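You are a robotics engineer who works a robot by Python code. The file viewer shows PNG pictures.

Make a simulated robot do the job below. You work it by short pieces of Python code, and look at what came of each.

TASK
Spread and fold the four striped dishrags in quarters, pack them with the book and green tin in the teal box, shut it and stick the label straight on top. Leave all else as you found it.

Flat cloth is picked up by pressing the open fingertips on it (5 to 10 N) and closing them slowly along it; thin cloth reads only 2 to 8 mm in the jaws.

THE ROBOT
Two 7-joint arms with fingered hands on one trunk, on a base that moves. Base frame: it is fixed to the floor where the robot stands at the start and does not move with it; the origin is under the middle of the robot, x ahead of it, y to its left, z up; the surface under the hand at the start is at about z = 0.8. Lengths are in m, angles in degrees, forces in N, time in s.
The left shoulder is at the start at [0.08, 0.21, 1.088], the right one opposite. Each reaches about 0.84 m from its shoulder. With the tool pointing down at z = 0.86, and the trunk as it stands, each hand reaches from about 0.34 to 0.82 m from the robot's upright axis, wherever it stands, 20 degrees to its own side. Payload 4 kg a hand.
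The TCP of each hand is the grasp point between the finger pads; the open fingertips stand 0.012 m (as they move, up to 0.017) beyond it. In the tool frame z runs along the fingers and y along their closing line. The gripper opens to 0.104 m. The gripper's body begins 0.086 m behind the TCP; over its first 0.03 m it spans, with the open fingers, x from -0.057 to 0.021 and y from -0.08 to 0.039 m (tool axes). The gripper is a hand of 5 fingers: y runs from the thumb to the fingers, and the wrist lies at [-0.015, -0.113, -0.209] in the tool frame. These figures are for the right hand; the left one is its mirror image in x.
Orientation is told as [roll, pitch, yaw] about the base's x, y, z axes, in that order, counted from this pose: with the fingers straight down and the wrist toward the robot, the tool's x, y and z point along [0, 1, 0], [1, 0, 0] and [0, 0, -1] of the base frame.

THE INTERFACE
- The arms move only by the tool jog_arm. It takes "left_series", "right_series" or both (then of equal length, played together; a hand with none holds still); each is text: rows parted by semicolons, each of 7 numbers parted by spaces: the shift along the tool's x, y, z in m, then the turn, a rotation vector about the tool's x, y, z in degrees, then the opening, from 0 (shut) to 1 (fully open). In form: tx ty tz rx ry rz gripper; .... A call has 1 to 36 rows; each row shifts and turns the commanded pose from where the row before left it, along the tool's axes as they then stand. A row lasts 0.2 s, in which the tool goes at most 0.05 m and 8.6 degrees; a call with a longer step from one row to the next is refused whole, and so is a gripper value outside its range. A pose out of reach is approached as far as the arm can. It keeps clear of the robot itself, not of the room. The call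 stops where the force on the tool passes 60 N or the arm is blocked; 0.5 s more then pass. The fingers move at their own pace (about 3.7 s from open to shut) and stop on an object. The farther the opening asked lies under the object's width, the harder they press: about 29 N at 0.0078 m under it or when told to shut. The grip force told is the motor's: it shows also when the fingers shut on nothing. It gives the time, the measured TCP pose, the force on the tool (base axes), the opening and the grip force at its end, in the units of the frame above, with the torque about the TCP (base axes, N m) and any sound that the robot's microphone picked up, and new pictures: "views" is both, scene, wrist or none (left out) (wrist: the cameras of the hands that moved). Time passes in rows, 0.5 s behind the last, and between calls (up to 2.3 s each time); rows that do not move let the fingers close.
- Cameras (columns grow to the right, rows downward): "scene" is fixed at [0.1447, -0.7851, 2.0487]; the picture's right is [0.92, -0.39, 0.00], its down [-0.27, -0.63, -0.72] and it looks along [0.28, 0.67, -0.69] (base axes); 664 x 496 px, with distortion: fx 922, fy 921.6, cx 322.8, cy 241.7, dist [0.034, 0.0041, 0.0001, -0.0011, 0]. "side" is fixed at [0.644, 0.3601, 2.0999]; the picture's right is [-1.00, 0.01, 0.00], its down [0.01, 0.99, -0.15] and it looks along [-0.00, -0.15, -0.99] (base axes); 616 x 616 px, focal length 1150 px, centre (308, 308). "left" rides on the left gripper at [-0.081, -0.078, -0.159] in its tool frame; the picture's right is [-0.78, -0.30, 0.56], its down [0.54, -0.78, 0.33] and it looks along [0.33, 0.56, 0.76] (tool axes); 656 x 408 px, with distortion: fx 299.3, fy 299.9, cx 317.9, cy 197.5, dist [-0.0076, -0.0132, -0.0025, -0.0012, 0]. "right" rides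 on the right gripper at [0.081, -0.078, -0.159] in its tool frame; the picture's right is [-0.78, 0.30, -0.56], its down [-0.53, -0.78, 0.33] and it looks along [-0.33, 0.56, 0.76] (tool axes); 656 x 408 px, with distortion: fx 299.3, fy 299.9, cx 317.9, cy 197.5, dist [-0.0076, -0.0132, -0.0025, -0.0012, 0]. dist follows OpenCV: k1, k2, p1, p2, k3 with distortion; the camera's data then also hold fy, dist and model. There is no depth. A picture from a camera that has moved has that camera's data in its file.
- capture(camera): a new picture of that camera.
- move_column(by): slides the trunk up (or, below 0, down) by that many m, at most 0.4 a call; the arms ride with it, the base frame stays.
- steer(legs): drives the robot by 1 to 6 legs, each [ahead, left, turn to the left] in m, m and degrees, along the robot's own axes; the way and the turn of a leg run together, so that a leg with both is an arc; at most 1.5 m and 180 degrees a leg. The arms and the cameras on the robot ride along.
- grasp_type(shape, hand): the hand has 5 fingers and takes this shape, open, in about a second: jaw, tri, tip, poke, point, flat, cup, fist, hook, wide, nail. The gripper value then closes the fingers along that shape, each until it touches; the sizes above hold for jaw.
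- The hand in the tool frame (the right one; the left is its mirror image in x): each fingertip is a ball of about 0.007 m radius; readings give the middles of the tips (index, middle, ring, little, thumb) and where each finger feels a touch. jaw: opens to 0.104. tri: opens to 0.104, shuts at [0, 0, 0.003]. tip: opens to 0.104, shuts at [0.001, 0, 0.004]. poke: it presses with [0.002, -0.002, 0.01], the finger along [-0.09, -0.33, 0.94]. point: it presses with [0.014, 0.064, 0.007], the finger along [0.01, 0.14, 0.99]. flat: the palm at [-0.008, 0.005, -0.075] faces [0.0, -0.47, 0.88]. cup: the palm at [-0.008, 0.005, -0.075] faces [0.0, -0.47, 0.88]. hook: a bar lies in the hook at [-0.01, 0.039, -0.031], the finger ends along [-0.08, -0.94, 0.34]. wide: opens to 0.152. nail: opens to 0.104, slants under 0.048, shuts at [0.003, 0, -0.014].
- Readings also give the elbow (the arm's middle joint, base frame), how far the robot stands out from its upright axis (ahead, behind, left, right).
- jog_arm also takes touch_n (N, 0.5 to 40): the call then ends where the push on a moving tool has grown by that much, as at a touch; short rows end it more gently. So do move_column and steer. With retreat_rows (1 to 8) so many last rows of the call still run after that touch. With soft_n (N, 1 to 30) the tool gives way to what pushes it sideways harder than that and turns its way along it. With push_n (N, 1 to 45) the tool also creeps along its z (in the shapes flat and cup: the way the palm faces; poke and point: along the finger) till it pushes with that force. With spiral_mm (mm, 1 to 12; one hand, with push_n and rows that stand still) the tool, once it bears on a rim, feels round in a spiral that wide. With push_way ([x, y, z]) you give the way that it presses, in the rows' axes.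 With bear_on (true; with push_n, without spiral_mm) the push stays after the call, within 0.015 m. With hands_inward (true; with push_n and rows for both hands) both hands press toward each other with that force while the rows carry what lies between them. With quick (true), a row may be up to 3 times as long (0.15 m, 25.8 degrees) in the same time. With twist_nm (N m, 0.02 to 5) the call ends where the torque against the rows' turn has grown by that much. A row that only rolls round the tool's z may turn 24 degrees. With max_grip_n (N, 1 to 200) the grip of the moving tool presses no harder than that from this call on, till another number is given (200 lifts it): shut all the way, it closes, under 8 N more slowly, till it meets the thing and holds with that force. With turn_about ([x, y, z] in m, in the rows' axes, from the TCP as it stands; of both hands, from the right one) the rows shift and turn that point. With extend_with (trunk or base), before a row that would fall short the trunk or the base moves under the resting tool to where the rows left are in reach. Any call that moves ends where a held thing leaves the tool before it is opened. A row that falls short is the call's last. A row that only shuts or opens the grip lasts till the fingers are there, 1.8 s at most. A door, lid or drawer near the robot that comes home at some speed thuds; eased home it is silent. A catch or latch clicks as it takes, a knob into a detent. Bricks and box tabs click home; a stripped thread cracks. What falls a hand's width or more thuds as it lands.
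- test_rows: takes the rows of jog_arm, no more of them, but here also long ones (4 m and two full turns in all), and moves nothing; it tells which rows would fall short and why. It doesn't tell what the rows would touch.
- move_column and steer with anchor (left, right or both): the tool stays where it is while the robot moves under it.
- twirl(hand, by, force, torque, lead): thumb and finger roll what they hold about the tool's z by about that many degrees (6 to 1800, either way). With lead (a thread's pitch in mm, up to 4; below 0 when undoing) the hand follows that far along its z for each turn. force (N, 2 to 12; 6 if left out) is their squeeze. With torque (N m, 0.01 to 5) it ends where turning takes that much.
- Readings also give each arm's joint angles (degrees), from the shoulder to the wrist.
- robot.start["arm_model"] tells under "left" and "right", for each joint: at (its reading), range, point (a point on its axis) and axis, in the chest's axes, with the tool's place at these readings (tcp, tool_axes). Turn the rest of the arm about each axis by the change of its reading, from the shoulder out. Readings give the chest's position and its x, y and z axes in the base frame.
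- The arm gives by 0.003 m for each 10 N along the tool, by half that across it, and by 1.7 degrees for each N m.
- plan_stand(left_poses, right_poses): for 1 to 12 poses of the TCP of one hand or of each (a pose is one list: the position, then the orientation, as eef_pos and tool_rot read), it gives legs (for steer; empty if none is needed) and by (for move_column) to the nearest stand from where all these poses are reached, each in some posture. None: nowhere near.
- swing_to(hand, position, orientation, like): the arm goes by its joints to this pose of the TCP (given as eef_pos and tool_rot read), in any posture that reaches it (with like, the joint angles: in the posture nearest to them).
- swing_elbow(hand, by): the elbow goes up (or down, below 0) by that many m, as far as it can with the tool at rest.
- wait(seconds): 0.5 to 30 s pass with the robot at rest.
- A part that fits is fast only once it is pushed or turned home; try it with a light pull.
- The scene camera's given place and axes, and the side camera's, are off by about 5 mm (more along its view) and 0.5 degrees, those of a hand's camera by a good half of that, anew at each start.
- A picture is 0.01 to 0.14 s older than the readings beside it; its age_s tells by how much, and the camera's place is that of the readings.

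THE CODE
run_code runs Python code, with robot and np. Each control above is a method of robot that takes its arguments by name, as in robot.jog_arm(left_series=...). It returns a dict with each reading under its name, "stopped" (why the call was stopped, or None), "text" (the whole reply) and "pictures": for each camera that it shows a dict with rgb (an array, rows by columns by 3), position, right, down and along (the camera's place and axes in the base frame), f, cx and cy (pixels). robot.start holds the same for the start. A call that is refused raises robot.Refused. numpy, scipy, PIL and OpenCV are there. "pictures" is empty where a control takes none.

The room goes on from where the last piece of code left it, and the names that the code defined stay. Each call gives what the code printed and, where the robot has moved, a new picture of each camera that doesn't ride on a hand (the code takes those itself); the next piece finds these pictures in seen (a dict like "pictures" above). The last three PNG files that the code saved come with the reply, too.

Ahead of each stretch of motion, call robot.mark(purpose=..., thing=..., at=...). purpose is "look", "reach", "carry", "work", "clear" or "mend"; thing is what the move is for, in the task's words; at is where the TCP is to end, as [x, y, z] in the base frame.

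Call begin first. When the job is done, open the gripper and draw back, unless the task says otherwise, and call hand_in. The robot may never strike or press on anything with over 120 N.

Request:
begin()

```text
The code runs in /workdir/runs/start0.
time: 0.0
left_eef_pos: [0.3791, 0.325, 0.9567]
left_tool_rot: [0.0, 0.0, -0.1]
left_contact_force: [0.0, 0.0, 0.0]
left_ft_torque: [0.0, 0.0, 0.0]
left_grip_width: 0.1036
left_grip_force: 0.1
left_shape: jaw
left_fingertips: [[-0.0068, 0.0576, 0.0025], [0.0107, 0.0594, 0.004], [0.0283, 0.0605, 0.0005], [0.0432, 0.0572, -0.0192], [0.0003, -0.0589, 0.0025]]
left_joint angles: [85.9, 70.9, -55.0, 125.8, 73.3, -96.9, 26.7]
left_elbow: [0.084, 0.49, 0.979]
right_eef_pos: [0.4935, -0.0023, 0.9365]
right_tool_rot: [0.0, 0.1, 0.0]
right_contact_force: [0.0, 0.0, 0.0]
right_ft_torque: [0.0, 0.0, 0.0]
right_grip_width: 0.1036
right_grip_force: 0.0
right_shape: jaw
right_fingertips: [[0.0062, 0.0588, 0.0027], [-0.0114, 0.0585, 0.0035], [-0.0278, 0.0588, -0.0001], [-0.0435, 0.0566, -0.0185], [-0.0005, -0.059, 0.002]]
right_joint angles: [15.6, 88.2, -75.9, 99.1, 53.3, -97.3, 76.1]
right_elbow: [0.363, -0.309, 1.073]
trunk travel left (down, up): [-0.463, 0.377]
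robot x, y, heading: [-0.0015, 0.0003, -0.1]
stands out: [0.57, 0.27, 0.56, 0.37]
chest position: [0.0025, 0.0011, 1.0877]
chest axes: [[1.0, 0.0, -0.0023], [0.0, 1.0, -0.001], [0.0023, 0.001, 1.0]]
at 0 s; pictures: scene, side
```

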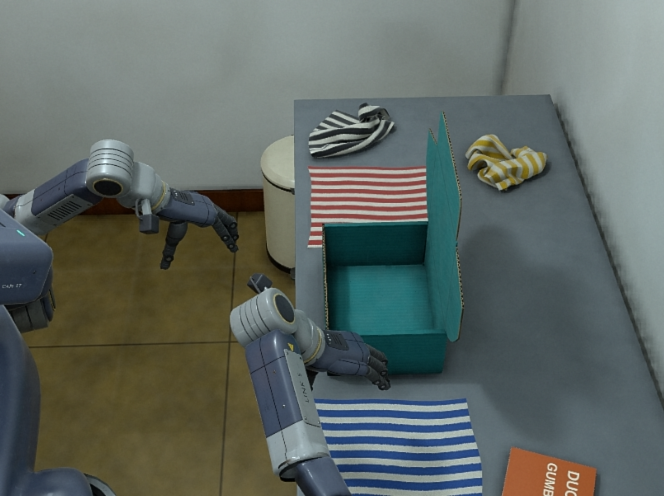

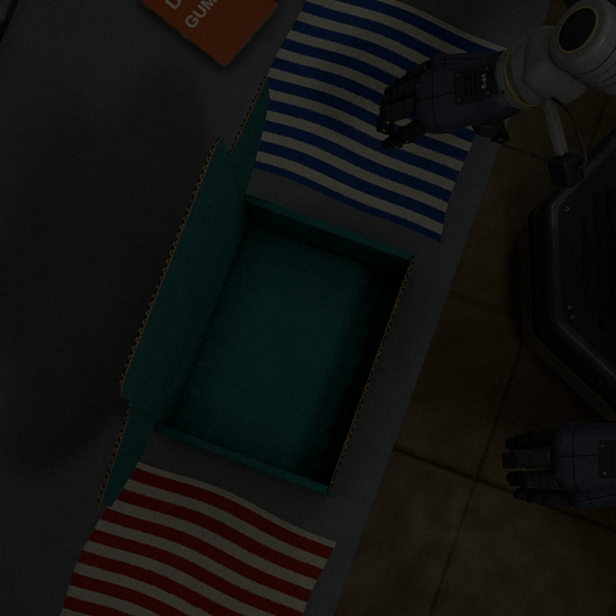

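```python
from PIL import Image
import cv2, json
print(robot.start.keys())
print(robot.start['arm_model'])
P={}
for c in ['scene','side','left','right']:
    r=robot.capture(camera=c)
    P[c]=r['pictures'][c]
    print(c,{k:v for k,v in P[c].items() if k!='rgb'})
def save(img,name,s=2,gain=1):
    im=np.clip(img.astype(float)*gain,0,255).astype(np.uint8)
    im=cv2.resize(im,None,fx=s,fy=s,interpolation=cv2.INTER_CUBIC)
    Image.fromarray(im).save(name)
save(P['scene']['rgb'],'scene.png',2)
save(P['left']['rgb'],'left.png',2)
save(P['right']['rgb'],'right.png',2)
```

```text
dict_keys(['stopped', 'text', 'time', 'left_eef_pos', 'left_tool_rot', 'left_contact_force', 'left_ft_torque', 'left_grip_width', 'left_grip_force', 'left_shape', 'left_fingertips', 'left_joint angles', 'left_elbow', 'right_eef_pos', 'right_tool_rot', 'right_contact_force', 'right_ft_torque', 'right_grip_width', 'right_grip_force', 'right_shape', 'right_fingertips', 'right_joint angles', 'right_elbow', 'trunk travel left (down, up)', 'robot x, y, heading', 'stands out', 'chest position', 'chest axes', 'pictures', 'arm_model'])
{'left': {'at': [85.86, 70.93, -55.04, 125.84, 73.29, -96.91, 26.71], 'range': [[-107.0, 107.0], [-66.0, 124.0], [-147.0, 147.0], [2.0, 147.0], [-164.0, 164.0], [-115.0, 115.0], [-172.0, 172.0]], 'point': [[0.0774, 0.2088, 0.0705], [0.0775, 0.2089, 0.0005], [0.0837, 0.2938, -0.0288], [0.0816, 0.4893, -0.1081], [0.1315, 0.4294, -0.0486], [0.2604, 0.3377, 0.0802], [0.3028, 0.3378, 0.0245]], 'axis': [[-0.0023, -0.001, 1.0], [0.9974, -0.0721, 0.0022], [-0.0689, -0.943, 0.3256], [0.5539, -0.3076, -0.7736], [-0.6322, 0.4492, -0.6313], [-0.3595, -0.8918, -0.2745], [-0.6052, -0.0011, 0.7961]], 'slides': [False, False, False, False, False, False, False], 'tcp': [0.3748, 0.3231, -0.1286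], 'tool_axes': [[0.0019, 1.0, 0.0028], [1.0, -0.0019, 0.0043], [0.0043, 0.0028, -1.0]]}, 'right': {'at': [15.63, 88.17, -75.89, 99.07, 53.29, -97.33, 76.08], 'range': [[-107.0, 107.0], [-66.0, 124.0], [-147.0, 147.0], [2.0, 147.0], [-164.0, 164.0], [-115.0, 115.0], [-172.0, 172.0]], 'point': [[0.0774, -0.2112, 0.0701], [0.0775, -0.2111, 0.0001], [0.1642, -0.2353, -0.0026], [0.3609, -0.3105, -0.0139], [0.352, -0.2158, 0.0097], [0.3751, -0.0194, 0.06], [0.4174, -0.0194, 0.0043]], 'axis': [[0.0023, 0.001, -1.0], [-0.2695, -0.963, -0.0016], [0.9626, -0.2693, -0.0301], [-0.038, -0.2442, 0.969], [0.1133, 0.9624, 0.2469], [0.7732, -0.2415, 0.5864], [0.6044, 0.0007, -0.7967]], 'slides': [False, False, False, False, False, False, False], 'tcp': [0.4892, -0.0042, -0.1488], 'tool_axes': [[0.0003, 1.0, 0.0012], [1.0, -0.0004, 0.0033], [0.0033, 0.0012, -1.0]]}}
scene {'position': array([ 0.1447, -0.7851,  2.0487]), 'right': array([ 0.9196, -0.3929,  0.    ]), 'down': array([-0.2708, -0.6339, -0.7244]), 'along': array([ 0.2846,  0.6662, -0.6894]), 'f': 922.0, 'cx': 322.8, 'cy': 241.7, 'fy': 921.6, 'dist': array([ 0.034 ,  0.0041,  0.0001, -0.0011,  0.    ]), 'model': 'radial', 'age_s': 0.068}
side {'position': array([0.644 , 0.3601, 2.0999]), 'right': array([-1.    ,  0.0078,  0.    ]), 'down': array([ 0.0077,  0.9885, -0.1511]), 'along': array([-0.0012, -0.1511, -0.9885]), 'f': 1149.5, 'cx': 308.0, 'cy': 308.0, 'age_s': 0.088}
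left {'position': array([0.3006, 0.2444, 1.1151]), 'right': array([-0.2979, -0.7742, -0.5585]), 'down': array([-0.7757,  0.5373, -0.3311]), 'along': array([ 0.5564,  0.3346, -0.7605]), 'f': 299.3, 'cx': 317.9, 'cy': 197.5, 'fy': 299.9, 'dist': array([-0.0076, -0.0132, -0.0025, -0.0012,  0.    ]), 'model': 'radial', 'age_s': 0.077}
right {'position': array([0.4148, 0.0786, 1.0954]), 'right': array([ 0.2963, -0.7767,  0.5559]), 'down': array([-0.7775, -0.5341, -0.3319]), 'along': array([ 0.5546, -0.3339, -0.7622]), 'f': 299.3, 'cx': 317.9, 'cy': 197.5, 'fy': 299.9, 'dist': array([-0.0076, -0.0132, -0.0025, -0.0012,  0.    ]), 'model': 'radial', 'age_s': 0.088}
at 0 s; pictures: scene.png, left.png, right.png
```

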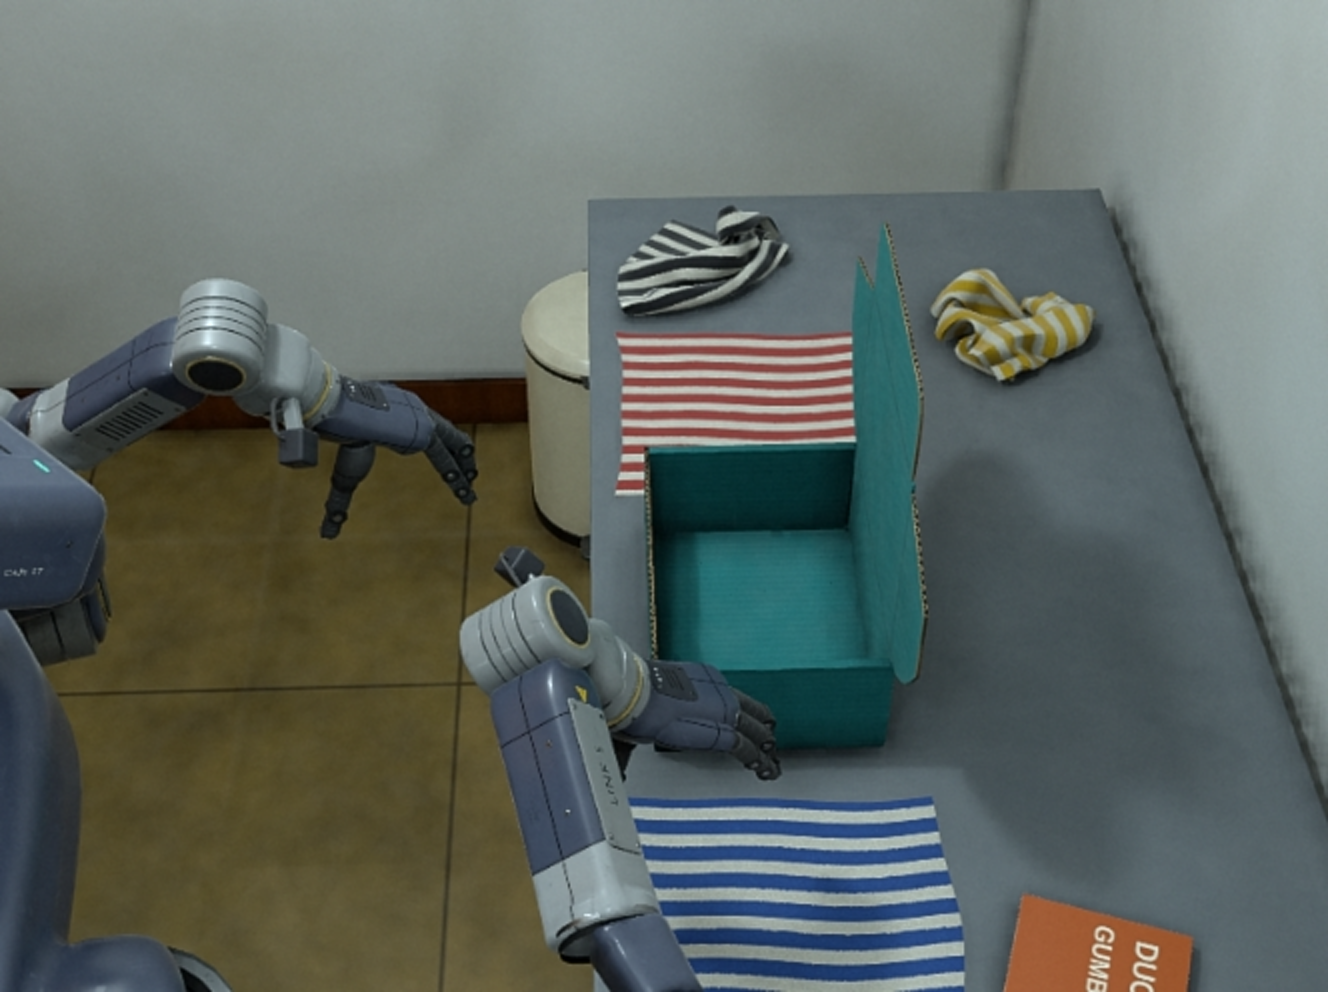

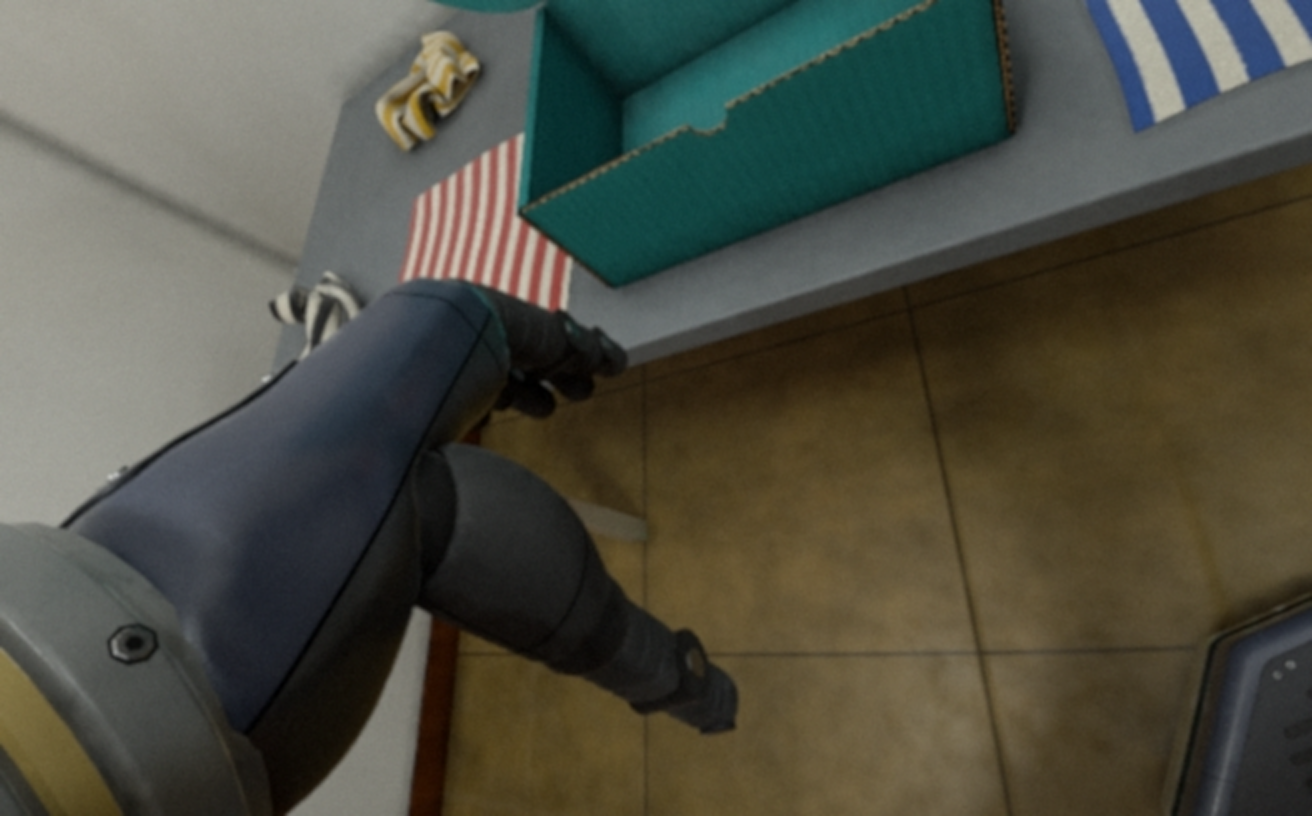

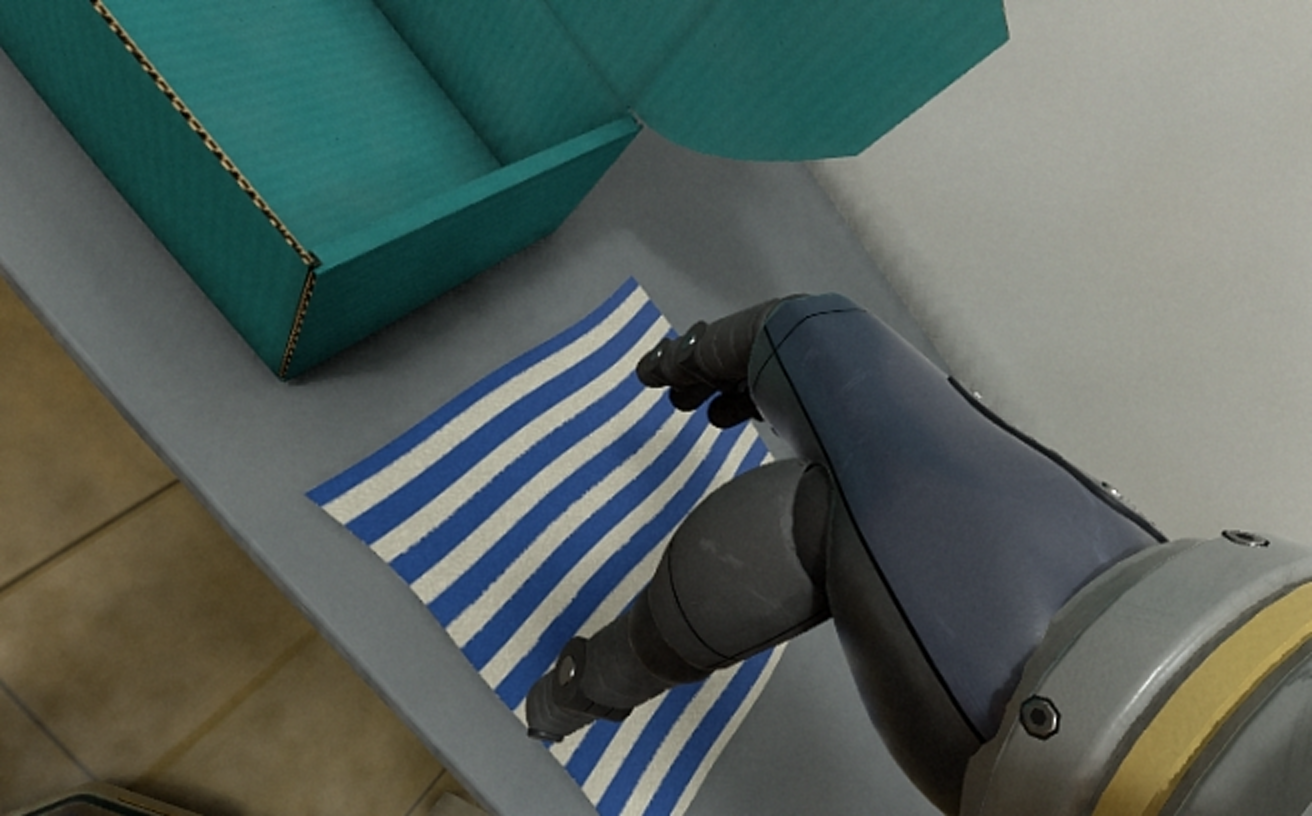

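```python
from scipy.spatial.transform import Rotation as Rot
def camK(p):
    return np.array([[p['f'],0,p['cx']],[0,p.get('fy',p['f']),p['cy']],[0,0,1.]]), np.array(p.get('dist',np.zeros(5)),float)
def camR(p): return np.array([p['right'],p['down'],p['along']],float)
def ray(p,uv):
    K,d=camK(p)
    x=cv2.undistortPoints(np.array(uv,float).reshape(-1,1,2),K,d).reshape(-1,2)
    v=np.c_[x,np.ones(len(x))]@camR(p)
    return v/np.linalg.norm(v,axis=1,keepdims=True)
def bp(p,uv,z=0.8):
    v=ray(p,uv); o=np.array(p['position'])
    r=o+v*((z-o[2])/v[:,2])[:,None]
    return r[0] if np.ndim(uv)==1 else r
def proj(p,X):
    K,d=camK(p); X=np.array(X,float).reshape(-1,3)
    Xc=(X-np.array(p['position']))@camR(p).T
    x=Xc[:,0]/Xc[:,2]; y=Xc[:,1]/Xc[:,2]; r2=x*x+y*y
    k=1+d[0]*r2+d[1]*r2*r2+d[4]*r2**3
    xd=x*k+2*d[2]*x*y+d[3]*(r2+2*x*x); yd=y*k+d[2]*(r2+2*y*y)+2*d[3]*x*y
    uv=np.c_[K[0,0]*xd+K[0,2],K[1,1]*yd+K[1,2]]
    uv[(Xc[:,2]<=0.01)|(r2>3.0)]=-1e4
    return uv
def tri(obs):
    A=np.zeros((3,3));b=np.zeros(3)
    for p,uv in obs:
        v=ray(p,uv)[0];M=np.eye(3)-np.outer(v,v);A+=M;b+=M@np.array(p['position'])
    X=np.linalg.solve(A,b)
    return X,[np.round(proj(p,X)[0]-uv,1) for p,uv in obs]
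def gam(img,g=0.5,gain=1.0):
    return (np.clip((img/255.*gain),0,1)**g*255).astype(np.uint8)
def avg(cam,n=6):
    ims=[]
    for i in range(n):
        p=robot.capture(camera=cam)['pictures'][cam]; ims.append(p['rgb'].astype(float))
    p=dict(p); p['rgb']=np.mean(ims,0); return p
S=avg('side')
save(gam(S['rgb'],0.6,2.5),'side.png',2)
print('table edge',bp(P['scene'],[[294.5,100],[295,200],[297,480],[551,95],[664,400]]))
print(bp(S,[[334,612],[555,2]]))
```

```text
table edge [[ 0.78841655  0.89019879  0.8       ]
 [ 0.65650249  0.55886261  0.8       ]
 [ 0.41424277 -0.05315382  0.8       ]
 [ 1.35078341  0.67113754  0.8       ]
 [ 1.03089025 -0.15075816  0.8       ]]
[[ 0.61646891  0.49976143  0.8       ]
 [ 0.34499266 -0.20544552  0.8       ]]
at 0 s; pictures: side.png
```

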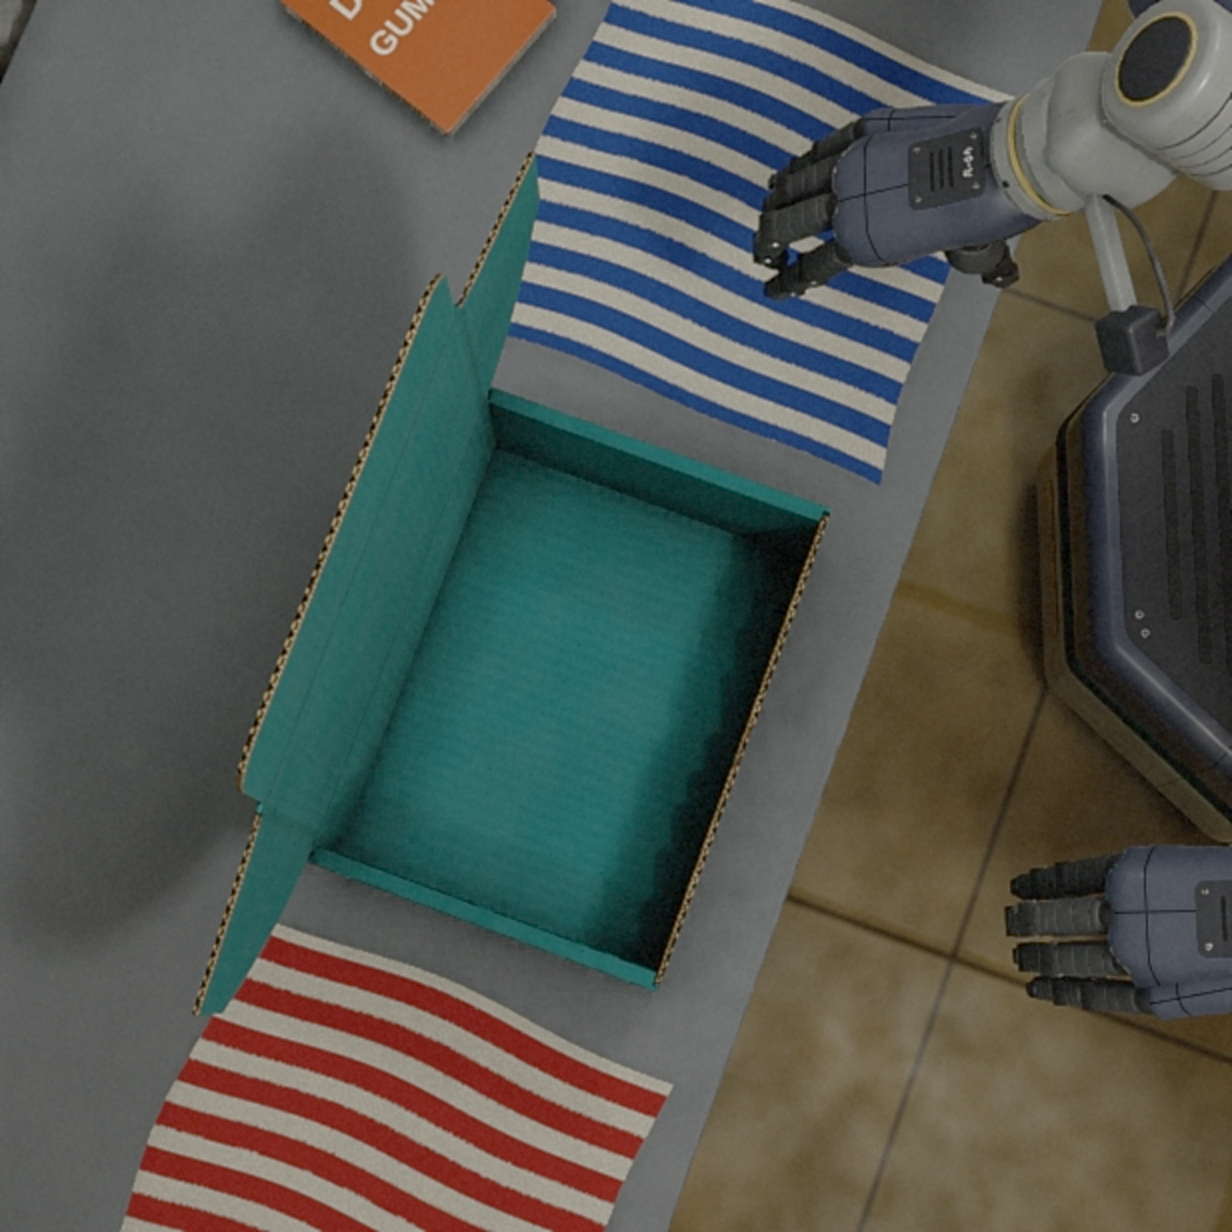

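```python
SC=avg('scene'); L=avg('left',3); R=avg('right',3)
TH=np.radians(-21.3)
U=np.array([np.cos(TH),np.sin(TH),0]);V=np.array([-np.sin(TH),np.cos(TH),0]);Z=np.array([0,0,1.])
TM=np.array([U,V,Z]).T
def t2b(x): return np.array(x,float)@TM.T
def b2t(x): return np.array(x,float)@TM
np.set_printoptions(precision=4,suppress=True,linewidth=160)
def T(name,obs):
    X,e=tri([(p,np.array(uv,float)/2-0.25) for p,uv in obs]); print(name,b2t(X),e)
T('blue near-left',[(S,(880,484)),(R,(306,493)),(L,(1135,131))])
T('blue far-left',[(S,(508,337)),(R,(633,277)),(SC,(932,797))])
T('red near-right',[(S,(673,1086)),(SC,(616,494)),])
T('box FR top',[(S,(829,513)),(R,(317,262))])
T('box FL top',[(S,(657,988)),(L,(520,212)),(SC,(645,448))])
T('box BR top',[(S,(491,391)),(R,(641,122)),(SC,(893,668))])
T('box BL top',[(S,(311,861)),(L,(540,5)),(SC,(856,444))])
T('box FR bot',[(L,(1012,136)),(R,(283,379))])
T('box BR bot',[(SC,(884,745)),(R,(556,231))])
T('book corner',[(SC,(1023,896)),(S,(449,132))])
T('lid flap L top',[(SC,(885,224)),(S,(243,790))])
T('lid flap R top',[(SC,(918,400)),(S,(440,275))])
T('dust L top',[(SC,(860,257)),(S,(197,1013))])
def ortho(p,u0,u1,v0,v1,z=0.8,res=0.001,g=1.0,gain=1.0,grid=0.05):
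    # picture up = +u, picture left = +v
    us=np.arange(u1,u0,-res);vs=np.arange(v1,v0,-res)
    VV,UU=np.meshgrid(vs,us)
    X=t2b(np.c_[UU.ravel(),VV.ravel(),np.full(UU.size,z)])
    uv=proj(p,X).reshape(len(us),len(vs),2).astype(np.float32)
    im=cv2.remap(gam(p['rgb'],g,gain),uv[...,0],uv[...,1],cv2.INTER_CUBIC)
    im=np.ascontiguousarray(im)
    if grid:
        ov=im.copy()
        for u in np.arange(np.ceil(u0/grid)*grid,u1,grid):
            r=int(round((u1-u)/res)); cv2.line(ov,(0,r),(im.shape[1],r),(0,255,0),1); cv2.putText(im,'%.2f'%u,(2,r-2),0,0.4,(255,255,0),1);cv2.putText(ov,'%.2f'%u,(2,r-2),0,0.4,(255,255,0),1)
        for v in np.arange(np.ceil(v0/grid)*grid,v1,grid):
            c=int(round((v1-v)/res)); cv2.line(ov,(c,0),(c,im.shape[0]),(0,255,0),1); cv2.putText(im,'%.2f'%v,(c+2,12),0,0.4,(255,255,0),1);cv2.putText(ov,'%.2f'%v,(c+2,12),0,0.4,(255,255,0),1)
        im=cv2.addWeighted(im,0.75,ov,0.25,0)
    return im
def sv(im,name): Image.fromarray(im).save(name)
sv(ortho(SC,0.3,1.1,-0.3,1.2,res=0.001),'o1.png')
sv(ortho(S,0.3,1.1,-0.3,1.2,res=0.001,g=0.6,gain=2.5),'o2.png')
sv(ortho(R,0.3,1.1,-0.6,0.6,res=0.001),'o3.png')
```

```text
blue near-left [0.4246 0.2537 0.7981] [array([ 1.5, -2.3]), array([ 0.8, -4. ]), array([-0.2,  2.6])]
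blue far-left [0.6733 0.2474 0.7968] [array([-10.8,  -7.7]), array([-1.5, -1.7]), array([-8.9,  1.2])]
red near-right [0.4245 0.6183 0.8016] [array([-6.3, -2.8]), array([-3.9, -0.1])]
box FR top [0.4496 0.3041 0.8959] [array([-0.6, -1. ]), array([-2.1, -0.2])]
box FL top [0.4524 0.5715 0.9031] [array([-5.7, -2.2]), array([-0.4, -0.4]), array([-3.6,  0.3])]
box BR top [0.648  0.3049 0.8961] [array([-5. , -3.8]), array([-1.3, -1.3]), array([-3.7,  0.7])]
box BL top [0.6458 0.5708 0.905 ] [array([-7.1, -6.7]), array([-0.7,  2.3]), array([-4.2, -0.4])]
box FR bot [0.4467 0.3006 0.8022] [array([2.3, 0.7]), array([ 0. , -2.6])]
box BR bot [0.6537 0.3046 0.7899] [array([-1.4,  2.8]), array([ 0.6, -3.9])]
book corner [0.7406 0.1478 0.8006] [array([-3.2,  0.3]), array([-3.8, -2. ])]
lid flap L top [0.6465 0.556  1.1597] [array([-5.5,  0.7]), array([-9.9, -4.5])]
lid flap R top [0.6452 0.3269 1.1685] [array([-3.2,  0.5]), array([-4.9, -2.4])]
dust L top [0.6464 0.6547 1.0534] [array([-4.7,  0.6]), array([-8.6, -3.8])]
at 0 s; pictures: o1.png, o2.png, o3.png
```

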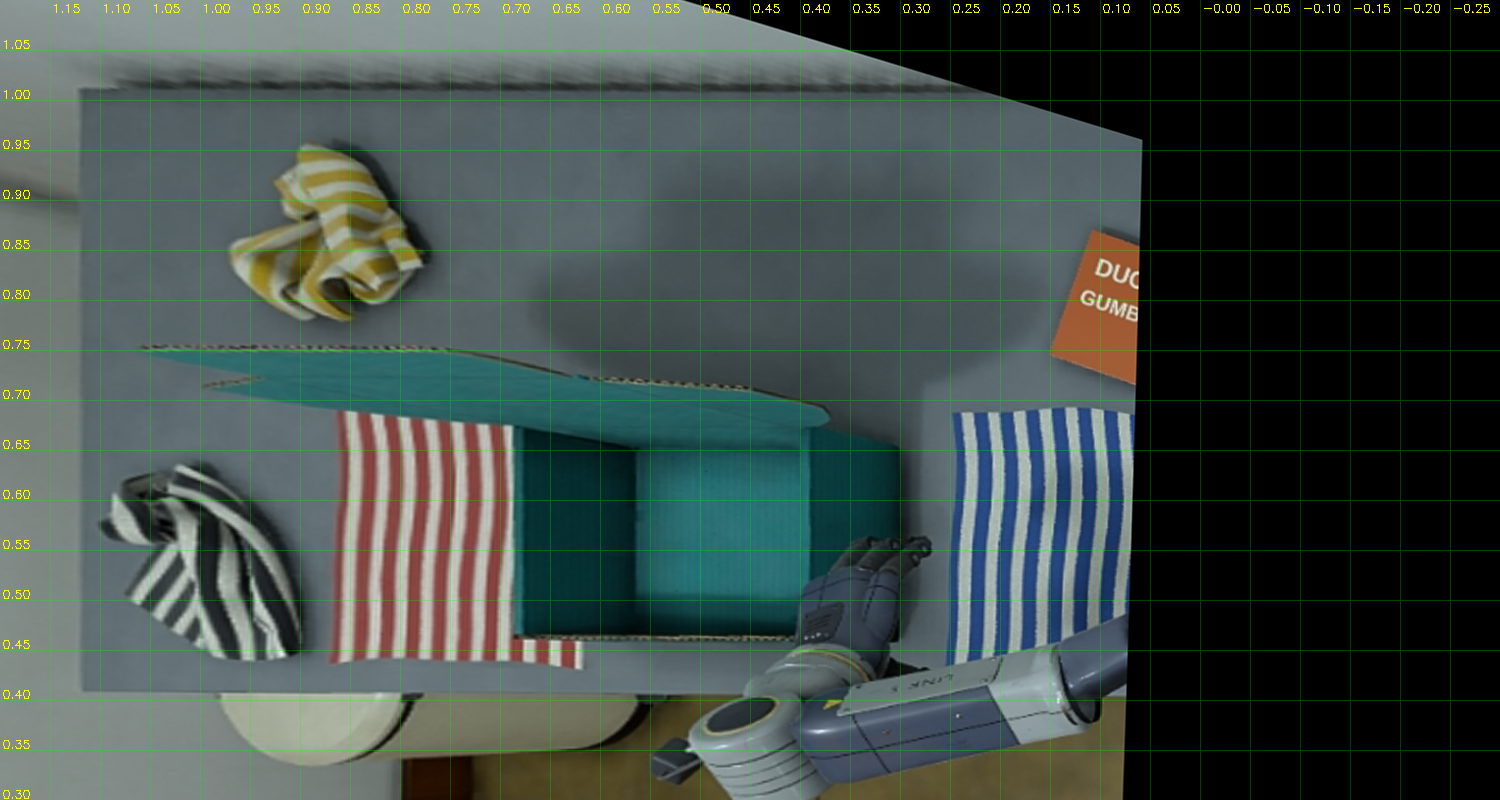

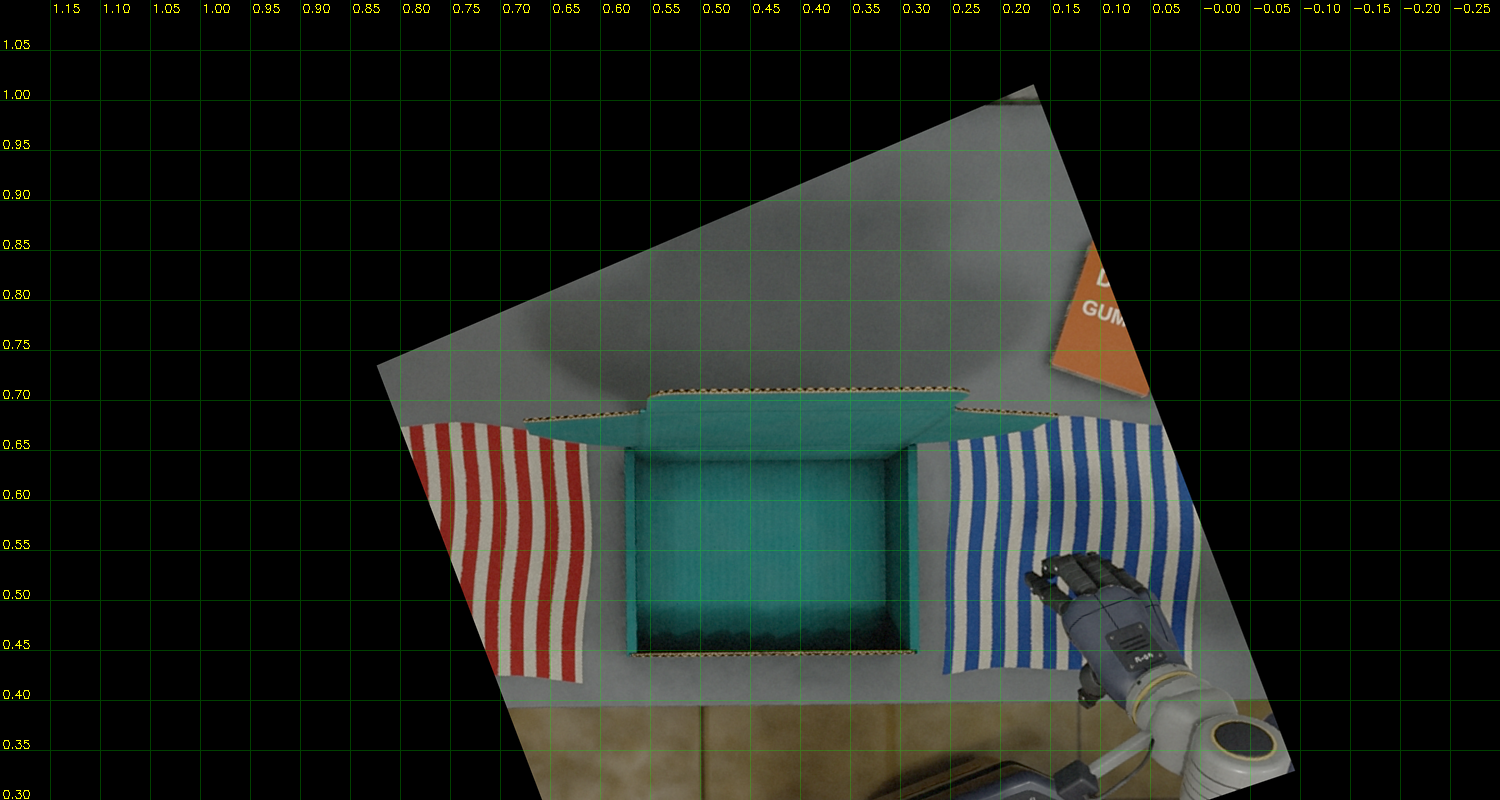

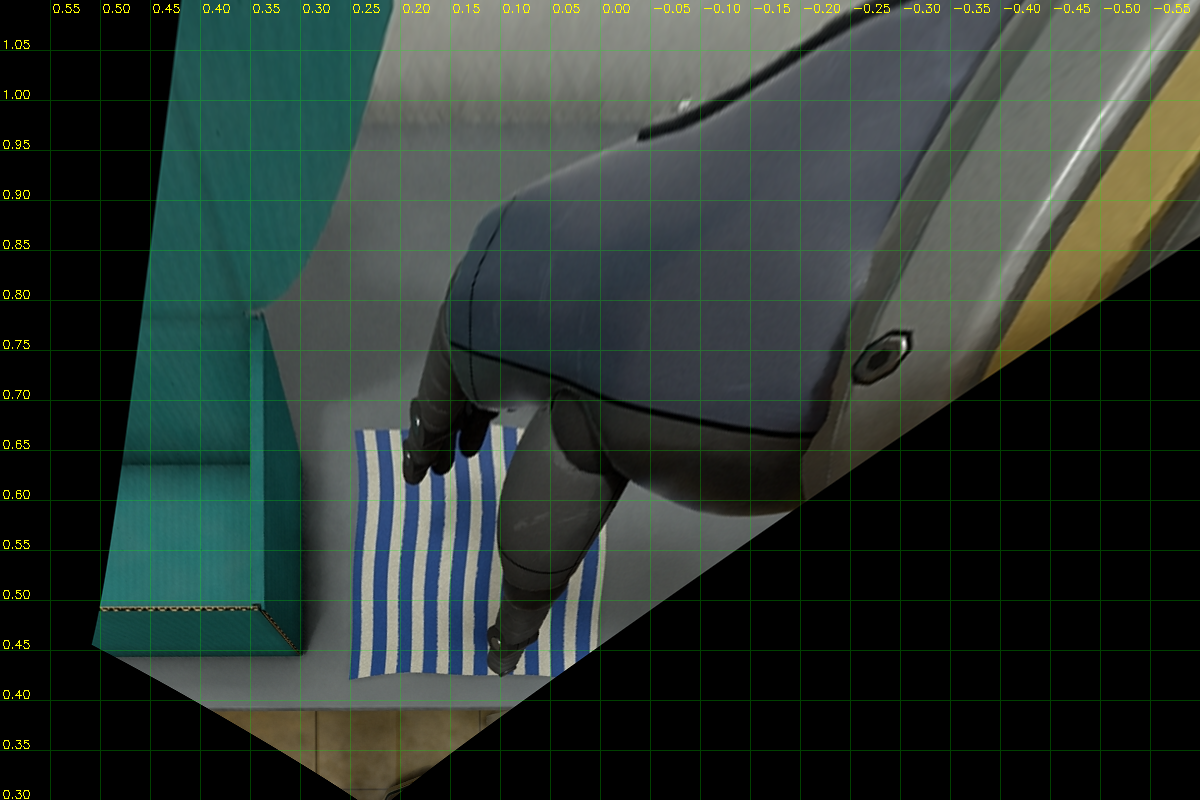

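```python
from scipy.interpolate import PchipInterpolator, CubicSpline
from scipy.optimize import least_squares
R0=np.array([[0,1,0],[1,0,0],[0,0,-1.]]).T
def Rb(rpy): return Rot.from_euler('xyz',rpy,degrees=True).as_matrix()@R0
def Rt(rpy): return Rot.from_euler('xyz',rpy,degrees=True).as_matrix()@R0   # in the table frame
def rpy_of(Rm): return Rot.from_matrix(Rm@R0.T).as_euler('xyz',degrees=True)
ST={'r':robot.start}
G={'left':1.0,'right':1.0}
LOG=[]
def pose(h,r=None):
    r=r or ST['r']
    return b2t(r[h+'_eef_pos']), TM.T@Rb(r[h+'_tool_rot'])
def tips(h,r=None):
    r=r or ST['r']; p,Rm=pose(h,r)
    return p+np.array(r[h+'_fingertips'])@Rm.T
def show(r=None,hands=('left','right'),tp=False):
    r=r or ST['r']
    b=r['robot x, y, heading']
    print('t',r['time'],'stopped:',r['stopped'],'| base',b2t([b[0],b[1],0])[:2],round(b[2]-np.degrees(TH),1),'chest z',r['chest position'][2])
    for h in hands:
        p,Rm=pose(h,r)
        print(' ',h,p,np.round(rpy_of(Rm),1),'F',np.round(b2t(r[h+'_contact_force']),1),'w',r[h+'_grip_width'],'gf',r[h+'_grip_force'],'q',np.round(r[h+'_joint angles']).astype(int),'elb',np.round(b2t(r[h+'_elbow']),2))
        if tp: print('    tips',np.round(tips(h,r),4).tolist())
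    known=('time','left_','right_','trunk travel','robot x','stands out','chest ')
    for l in r['text'].split('\n'):
        if not l.startswith(known) or 'touch' in l or 'mean' in l: print('  >',l)
def upd(r):
    ST['r']=r; LOG.append({k:v for k,v in r.items() if k!='pictures'}); return r
def mkrows(h,poses,start=None):
    p,Rm=start or pose(h); out=[]
    for (q,Q,g) in poses:
        t=Rm.T@(np.array(q)-p); rv=Rot.from_matrix(Rm.T@Q).as_rotvec(degrees=True)
        out.append('%.5f %.5f %.5f %.3f %.3f %.3f %.4f'%(*t,*rv,np.clip(g,0,1))); p,Rm=np.array(q),Q
    return '; '.join(out)
def path(wps,speed=0.2,rspeed=38,n=None,ease=0.25,minrows=2):
    """wps: {hand:[(pos,rpy or matrix or None,grip or None),...]} equal counts; smooth, shared timing"""
    data={}
    for h,w in wps.items():
        p,Rm=pose(h); Ps=[p];Rs=[Rm];Gs=[G[h]]
        for x in w:
            Ps.append(Ps[-1] if x[0] is None else np.array(x[0],float))
            o=x[1] if len(x)>1 else None
            Rs.append(Rs[-1] if o is None else (Rt(o) if np.ndim(o)==1 else o))
            Gs.append(Gs[-1] if len(x)<3 or x[2] is None else x[2])
        data[h]=(np.array(Ps),Rs,np.array(Gs))
    m=len(next(iter(wps.values())))
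    dt=np.zeros(m)
    for h,(Ps,Rs,Gs) in data.items():
        for i in range(m):
            a=np.degrees(Rot.from_matrix(Rs[i].T@Rs[i+1]).magnitude())
            dt[i]=max(dt[i],np.linalg.norm(Ps[i+1]-Ps[i])/speed,a/rspeed,0.02)
    tk=np.r_[0,np.cumsum(dt)]
    fs={}
    for h,(Ps,Rs,Gs) in data.items():
        ref=Rs[len(Rs)//2]
        rv=np.array([Rot.from_matrix(ref.T@x).as_rotvec() for x in Rs])
        fs[h]=(PchipInterpolator(tk,Ps),PchipInterpolator(tk,rv),ref,Gs)
    N=n or max(minrows,int(np.ceil(tk[-1]/0.2/(1-ease))))
    while True:
        s=np.linspace(0,1,401); vel=np.minimum(1,np.minimum(s,1-s)/max(ease,1e-6)+0.15); c=np.r_[0,np.cumsum((vel[1:]+vel[:-1])/2)]; c/=c[-1]
        tt=np.interp(np.arange(1,N+1)/N,s,c)*tk[-1]
        out={};ok=True
        for h,(fp,fr,ref,Gs) in fs.items():
            out[h]=[(fp(t),ref@Rot.from_rotvec(fr(t)).as_matrix(),float(np.interp(t,tk,Gs))) for t in tt]
            p,Rm=pose(h)
            for q,Q,g in out[h]:
                if np.linalg.norm(q-p)>0.049 or np.degrees(Rot.from_matrix(Rm.T@Q).magnitude())>8.4: ok=False
                p,Rm=q,Q
        if ok: return out
        N+=1
def test(pl):
    r=robot.test_rows(**{h+'_series':mkrows(h,pl[h][:36]) for h in pl}); print('TEST',len(next(iter(pl.values()))),'rows:',r['text'] if isinstance(r,dict) else r)
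def run(pl,quiet=False,tp=False,**kw):
    N=len(next(iter(pl.values())))
    assert N<=36,N
    r=upd(robot.jog_arm(**{h+'_series':mkrows(h,pl[h]) for h in pl},**kw))
    for h in pl: G[h]=pl[h][-1][2]
    if not quiet:
        show(r,hands=tuple(pl),tp=tp)
        for h in pl:
            e=pose(h)[0]-pl[h][-1][0]
            if np.linalg.norm(e)>0.002: print('  off goal',h,e)
    return r
def mark(purpose,thing,at): robot.mark(purpose=purpose,thing=thing,at=[float(x) for x in t2b(at)])
def base():
    b=ST['r']['robot x, y, heading']; return np.r_[b2t([b[0],b[1],0])[:2],b[2]-np.degrees(TH)]
def leg_to(u,v,hd,frm=None):
    b=base() if frm is None else np.array(frm); a=np.radians(b[2]); d=np.array([u,v])-b[:2]
    return [float(d[0]*np.cos(a)+d[1]*np.sin(a)),float(-d[0]*np.sin(a)+d[1]*np.cos(a)),float(hd-b[2])]
AM=robot.start['arm_model']
def fk(h,q):
    m=AM[h]; Rm=np.eye(3); t=np.zeros(3); pts=[]
    for i in range(7):
        a=np.array(m['axis'][i]);a/=np.linalg.norm(a);c=np.array(m['point'][i])
        pts.append(Rm@c+t)
        Ri=Rot.from_rotvec(a*np.radians(q[i]-m['at'][i])).as_matrix()
        t=Rm@(c-Ri@c)+t; Rm=Rm@Ri
    return Rm@np.array(m['tcp'])+t, Rm@np.array(m['tool_axes']).T, np.array(pts)
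def ik(h,p,Rm,b,cz,q0=None,w=0.0005):
    q0=np.array(ST['r'][h+'_joint angles'] if q0 is None else q0,float)
    C=Rot.from_euler('z',b[2],degrees=True).as_matrix(); o=np.array([b[0]+0.004,b[1],cz])
    pc=C.T@(np.array(p)-o); Rc=C.T@Rm
    rg=np.array(AM[h]['range']); mid=rg.mean(1); hf=(rg[:,1]-rg[:,0])/2
    def f(q):
        a,B,_=fk(h,q); return np.r_[(a-pc)*10,Rot.from_matrix(Rc.T@B).as_rotvec()*2,w*(q-q0)*0.1,0.02*((q-mid)/hf)**3]
    s=least_squares(f,np.clip(q0,rg[:,0]+2.1,rg[:,1]-2.1),bounds=(rg[:,0]+2,rg[:,1]-2))
    a,B,pts=fk(h,s.x)
    return s.x,np.linalg.norm(a-pc),np.degrees(Rot.from_matrix(Rc.T@B).magnitude()),pts@C.T+o
show(tp=True)
print('bin foot',b2t(bp(SC,[[268,255],[280,268],[293,274]],0)))
print('wall foot',b2t(bp(SC,[[150,214],[255,211]],0)))
print('base front',b2t(bp(S,[[520,250],[523,340],[600,415]],0.1)))
print('table leg',b2t(bp(L,[[322,266]],0)))
def onplane(p,uv,n,d):
    v=b2t(ray(p,uv));o=b2t(p['position']);n=np.array(n,float)
    return o+v*((d-o@n)/(v@n))[:,None]
print('dust flap R',onplane(R,np.array([[643,122],[700,150],[780,161],[857,154],[1008,38]])/2,[1,0,0],0.645))
for cz in (1.088,1.2,1.3):
    for h,p in (('left',(0.44,0.235,0.815)),('right',(0.44,0.02,0.815)),('left',(0.66,0.18,0.815)),('right',(0.66,-0.04,0.815))):
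        q,e,er,pts=ik(h,p,Rt([0,0,0]),(0,0.1,0),cz); print(cz,h,p,np.round(q),round(e,4),round(er,1),'elbow',pts[3])
```

```text
t 0.0 stopped: None | base [-0.0015 -0.0003] 21.2 chest z 1.0877
  left [0.2351 0.4405 0.9567] [ 0.   0.  21.2] F [0. 0. 0.] w 0.1036 gf 0.1 q [ 86  71 -55 126  73 -97  27] elb [-0.1   0.49  0.98]
    tips [[0.2913, 0.455, 0.9542], [0.2867, 0.472, 0.9527], [0.2813, 0.4888, 0.9562], [0.2729, 0.5015, 0.9759], [0.1801, 0.4195, 0.9542]]
  right [0.4606 0.1771 0.9365] [-0.   0.1 21.3] F [0. 0. 0.] w 0.1036 gf 0.0 q [ 16  88 -76  99  53 -97  76] elb [ 0.45 -0.16  1.07]
    tips [[0.5132, 0.2043, 0.9337], [0.5193, 0.1877, 0.9329], [0.5255, 0.1726, 0.9365], [0.5292, 0.1572, 0.9549], [0.4058, 0.1552, 0.9346]]
bin foot [[0.313  1.4172 0.    ]
 [0.3512 1.3578 0.    ]
 [0.3916 1.3302 0.    ]]
wall foot [[-0.0806  1.6247  0.    ]
 [ 0.2674  1.6287  0.    ]]
base front [[0.2636 0.0526 0.1   ]
 [0.2057 0.2026 0.1   ]
 [0.0376 0.2789 0.1   ]]
table leg [[0.4381 1.0669 0.    ]]
dust flap R [[0.645  0.3008 0.8995]
 [0.645  0.2686 0.9174]
 [0.645  0.2373 0.9493]
 [0.645  0.2173 0.9807]
 [0.645  0.2174 1.0487]]
1.088 left (0.44, 0.235, 0.815) [ 49.  74. -98. 121.  37. -81.  75.] 0.0 0.0 elbow [0.255  0.5417 1.01  ]
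1.088 right (0.44, 0.02, 0.815) [ 35.  79. -99. 117.  39. -84.  87.] 0.0 0.0 elbow [ 0.3131 -0.2952  1.0346]
1.088 left (0.66, 0.18, 0.815) [ 17.  70. -72.  66.  38. -70.  46.] 0.0 0.0 elbow [0.3423 0.411  0.9788]
1.088 right (0.66, -0.04, 0.815) [ 26.  70. -74.  69.  42. -68.  41.] 0.0 0.0 elbow [ 0.3239 -0.252   0.9797]
1.2 left (0.44, 0.235, 0.815) [  64.   36. -104.  111.    7.  -75.   50.] 0.0 0.0 elbow [0.1424 0.4788 0.96  ]
1.2 right (0.44, 0.02, 0.815) [ 24.   5. -52. 107. -13. -78.  28.] 0.0 0.0 elbow [ 0.0887 -0.1307  0.9002]
1.2 left (0.66, 0.18, 0.815) [ 13.  54. -65.  56.  23. -59.  43.] 0.0 0.0 elbow [0.3107 0.3815 1.0197]
1.2 right (0.66, -0.04, 0.815) [ 23.  55. -69.  60.  28. -57.  37.] 0.0 0.0 elbow [ 0.2962 -0.2213  1.0208]
1.3 left (0.44, 0.235, 0.815) [  66.   35. -116.   95.   -1.  -58.   61.] 0.0 0.0 elbow [0.1378 0.4813 1.0606]
1.3 right (0.44, 0.02, 0.815) [  56.   24. -106.   92.   -7.  -63.   58.] 0.0 0.0 elbow [ 0.1368 -0.2281  1.0287]
1.3 left (0.66, 0.18, 0.815) [  6.  48. -60.  39.  18. -43.  43.] 0.0 0.0 elbow [0.2973 0.3478 1.0946]
1.3 right (0.66, -0.04, 0.815) [ 16.  48. -65.  43.  22. -42.  36.] 0.0 0.0 elbow [ 0.2852 -0.187   1.0924]
at 0 s; pictures: none, as the robot has not moved
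```

```python
mark('reach','blue striped dishrag',(0.45,0.11,1.08))
upd(robot.move_column(by=0.14)); show()
r=upd(robot.steer(legs=[leg_to(-0.04,0.11,0)])); show(tp=True)
L1=avg('left',2);R1=avg('right',2);S1=avg('side',4);SC1=avg('scene',3)
save(L1['rgb'],'left.png',2);save(R1['rgb'],'right.png',2)
```

```text
t 2.3 stopped: None | base [-0.0015 -0.0003] 21.2 chest z 1.2285
  left [0.2356 0.4402 1.0963] [ 0.   0.1 21.2] F [-0.3  0.7  0.5] w 0.1036 gf 0.0 q [ 86  71 -55 126  73 -97  27] elb [-0.1   0.49  1.12]
  right [0.4608 0.1771 1.0756] [-0.1  0.1 21.3] F [ 0.3  0.1 -1.1] w 0.1036 gf 0.1 q [ 16  88 -76  99  53 -97  76] elb [ 0.45 -0.16  1.21]
t 4.4 stopped: None | base [-0.0199  0.1157] 0.1 chest z 1.2285
  left [0.3617 0.4402 1.0962] [ 0.   0.1 -0.2] F [-0.6  1.2  1.1] w 0.1036 gf 0.1 q [ 86  71 -55 126  73 -97  27] elb [0.07 0.61 1.12]
    tips [[0.4193, 0.4332, 1.0936], [0.4211, 0.4507, 1.0921], [0.4223, 0.4683, 1.0956], [0.4191, 0.4832, 1.1153], [0.3028, 0.4407, 1.0938]]
  right [0.4754 0.1125 1.0762] [-0.1  0.1 -0.1] F [-0.5  0.4 -0.7] w 0.1036 gf 0.1 q [ 16  88 -76  99  53 -97  76] elb [ 0.34 -0.2   1.21]
    tips [[0.5342, 0.1186, 1.0734], [0.5339, 0.101, 1.0726], [0.5342, 0.0846, 1.0762], [0.532, 0.0689, 1.0947], [0.4164, 0.1121, 1.0743]]
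at 4 s; pictures: scene, side, left.png, right.png
```

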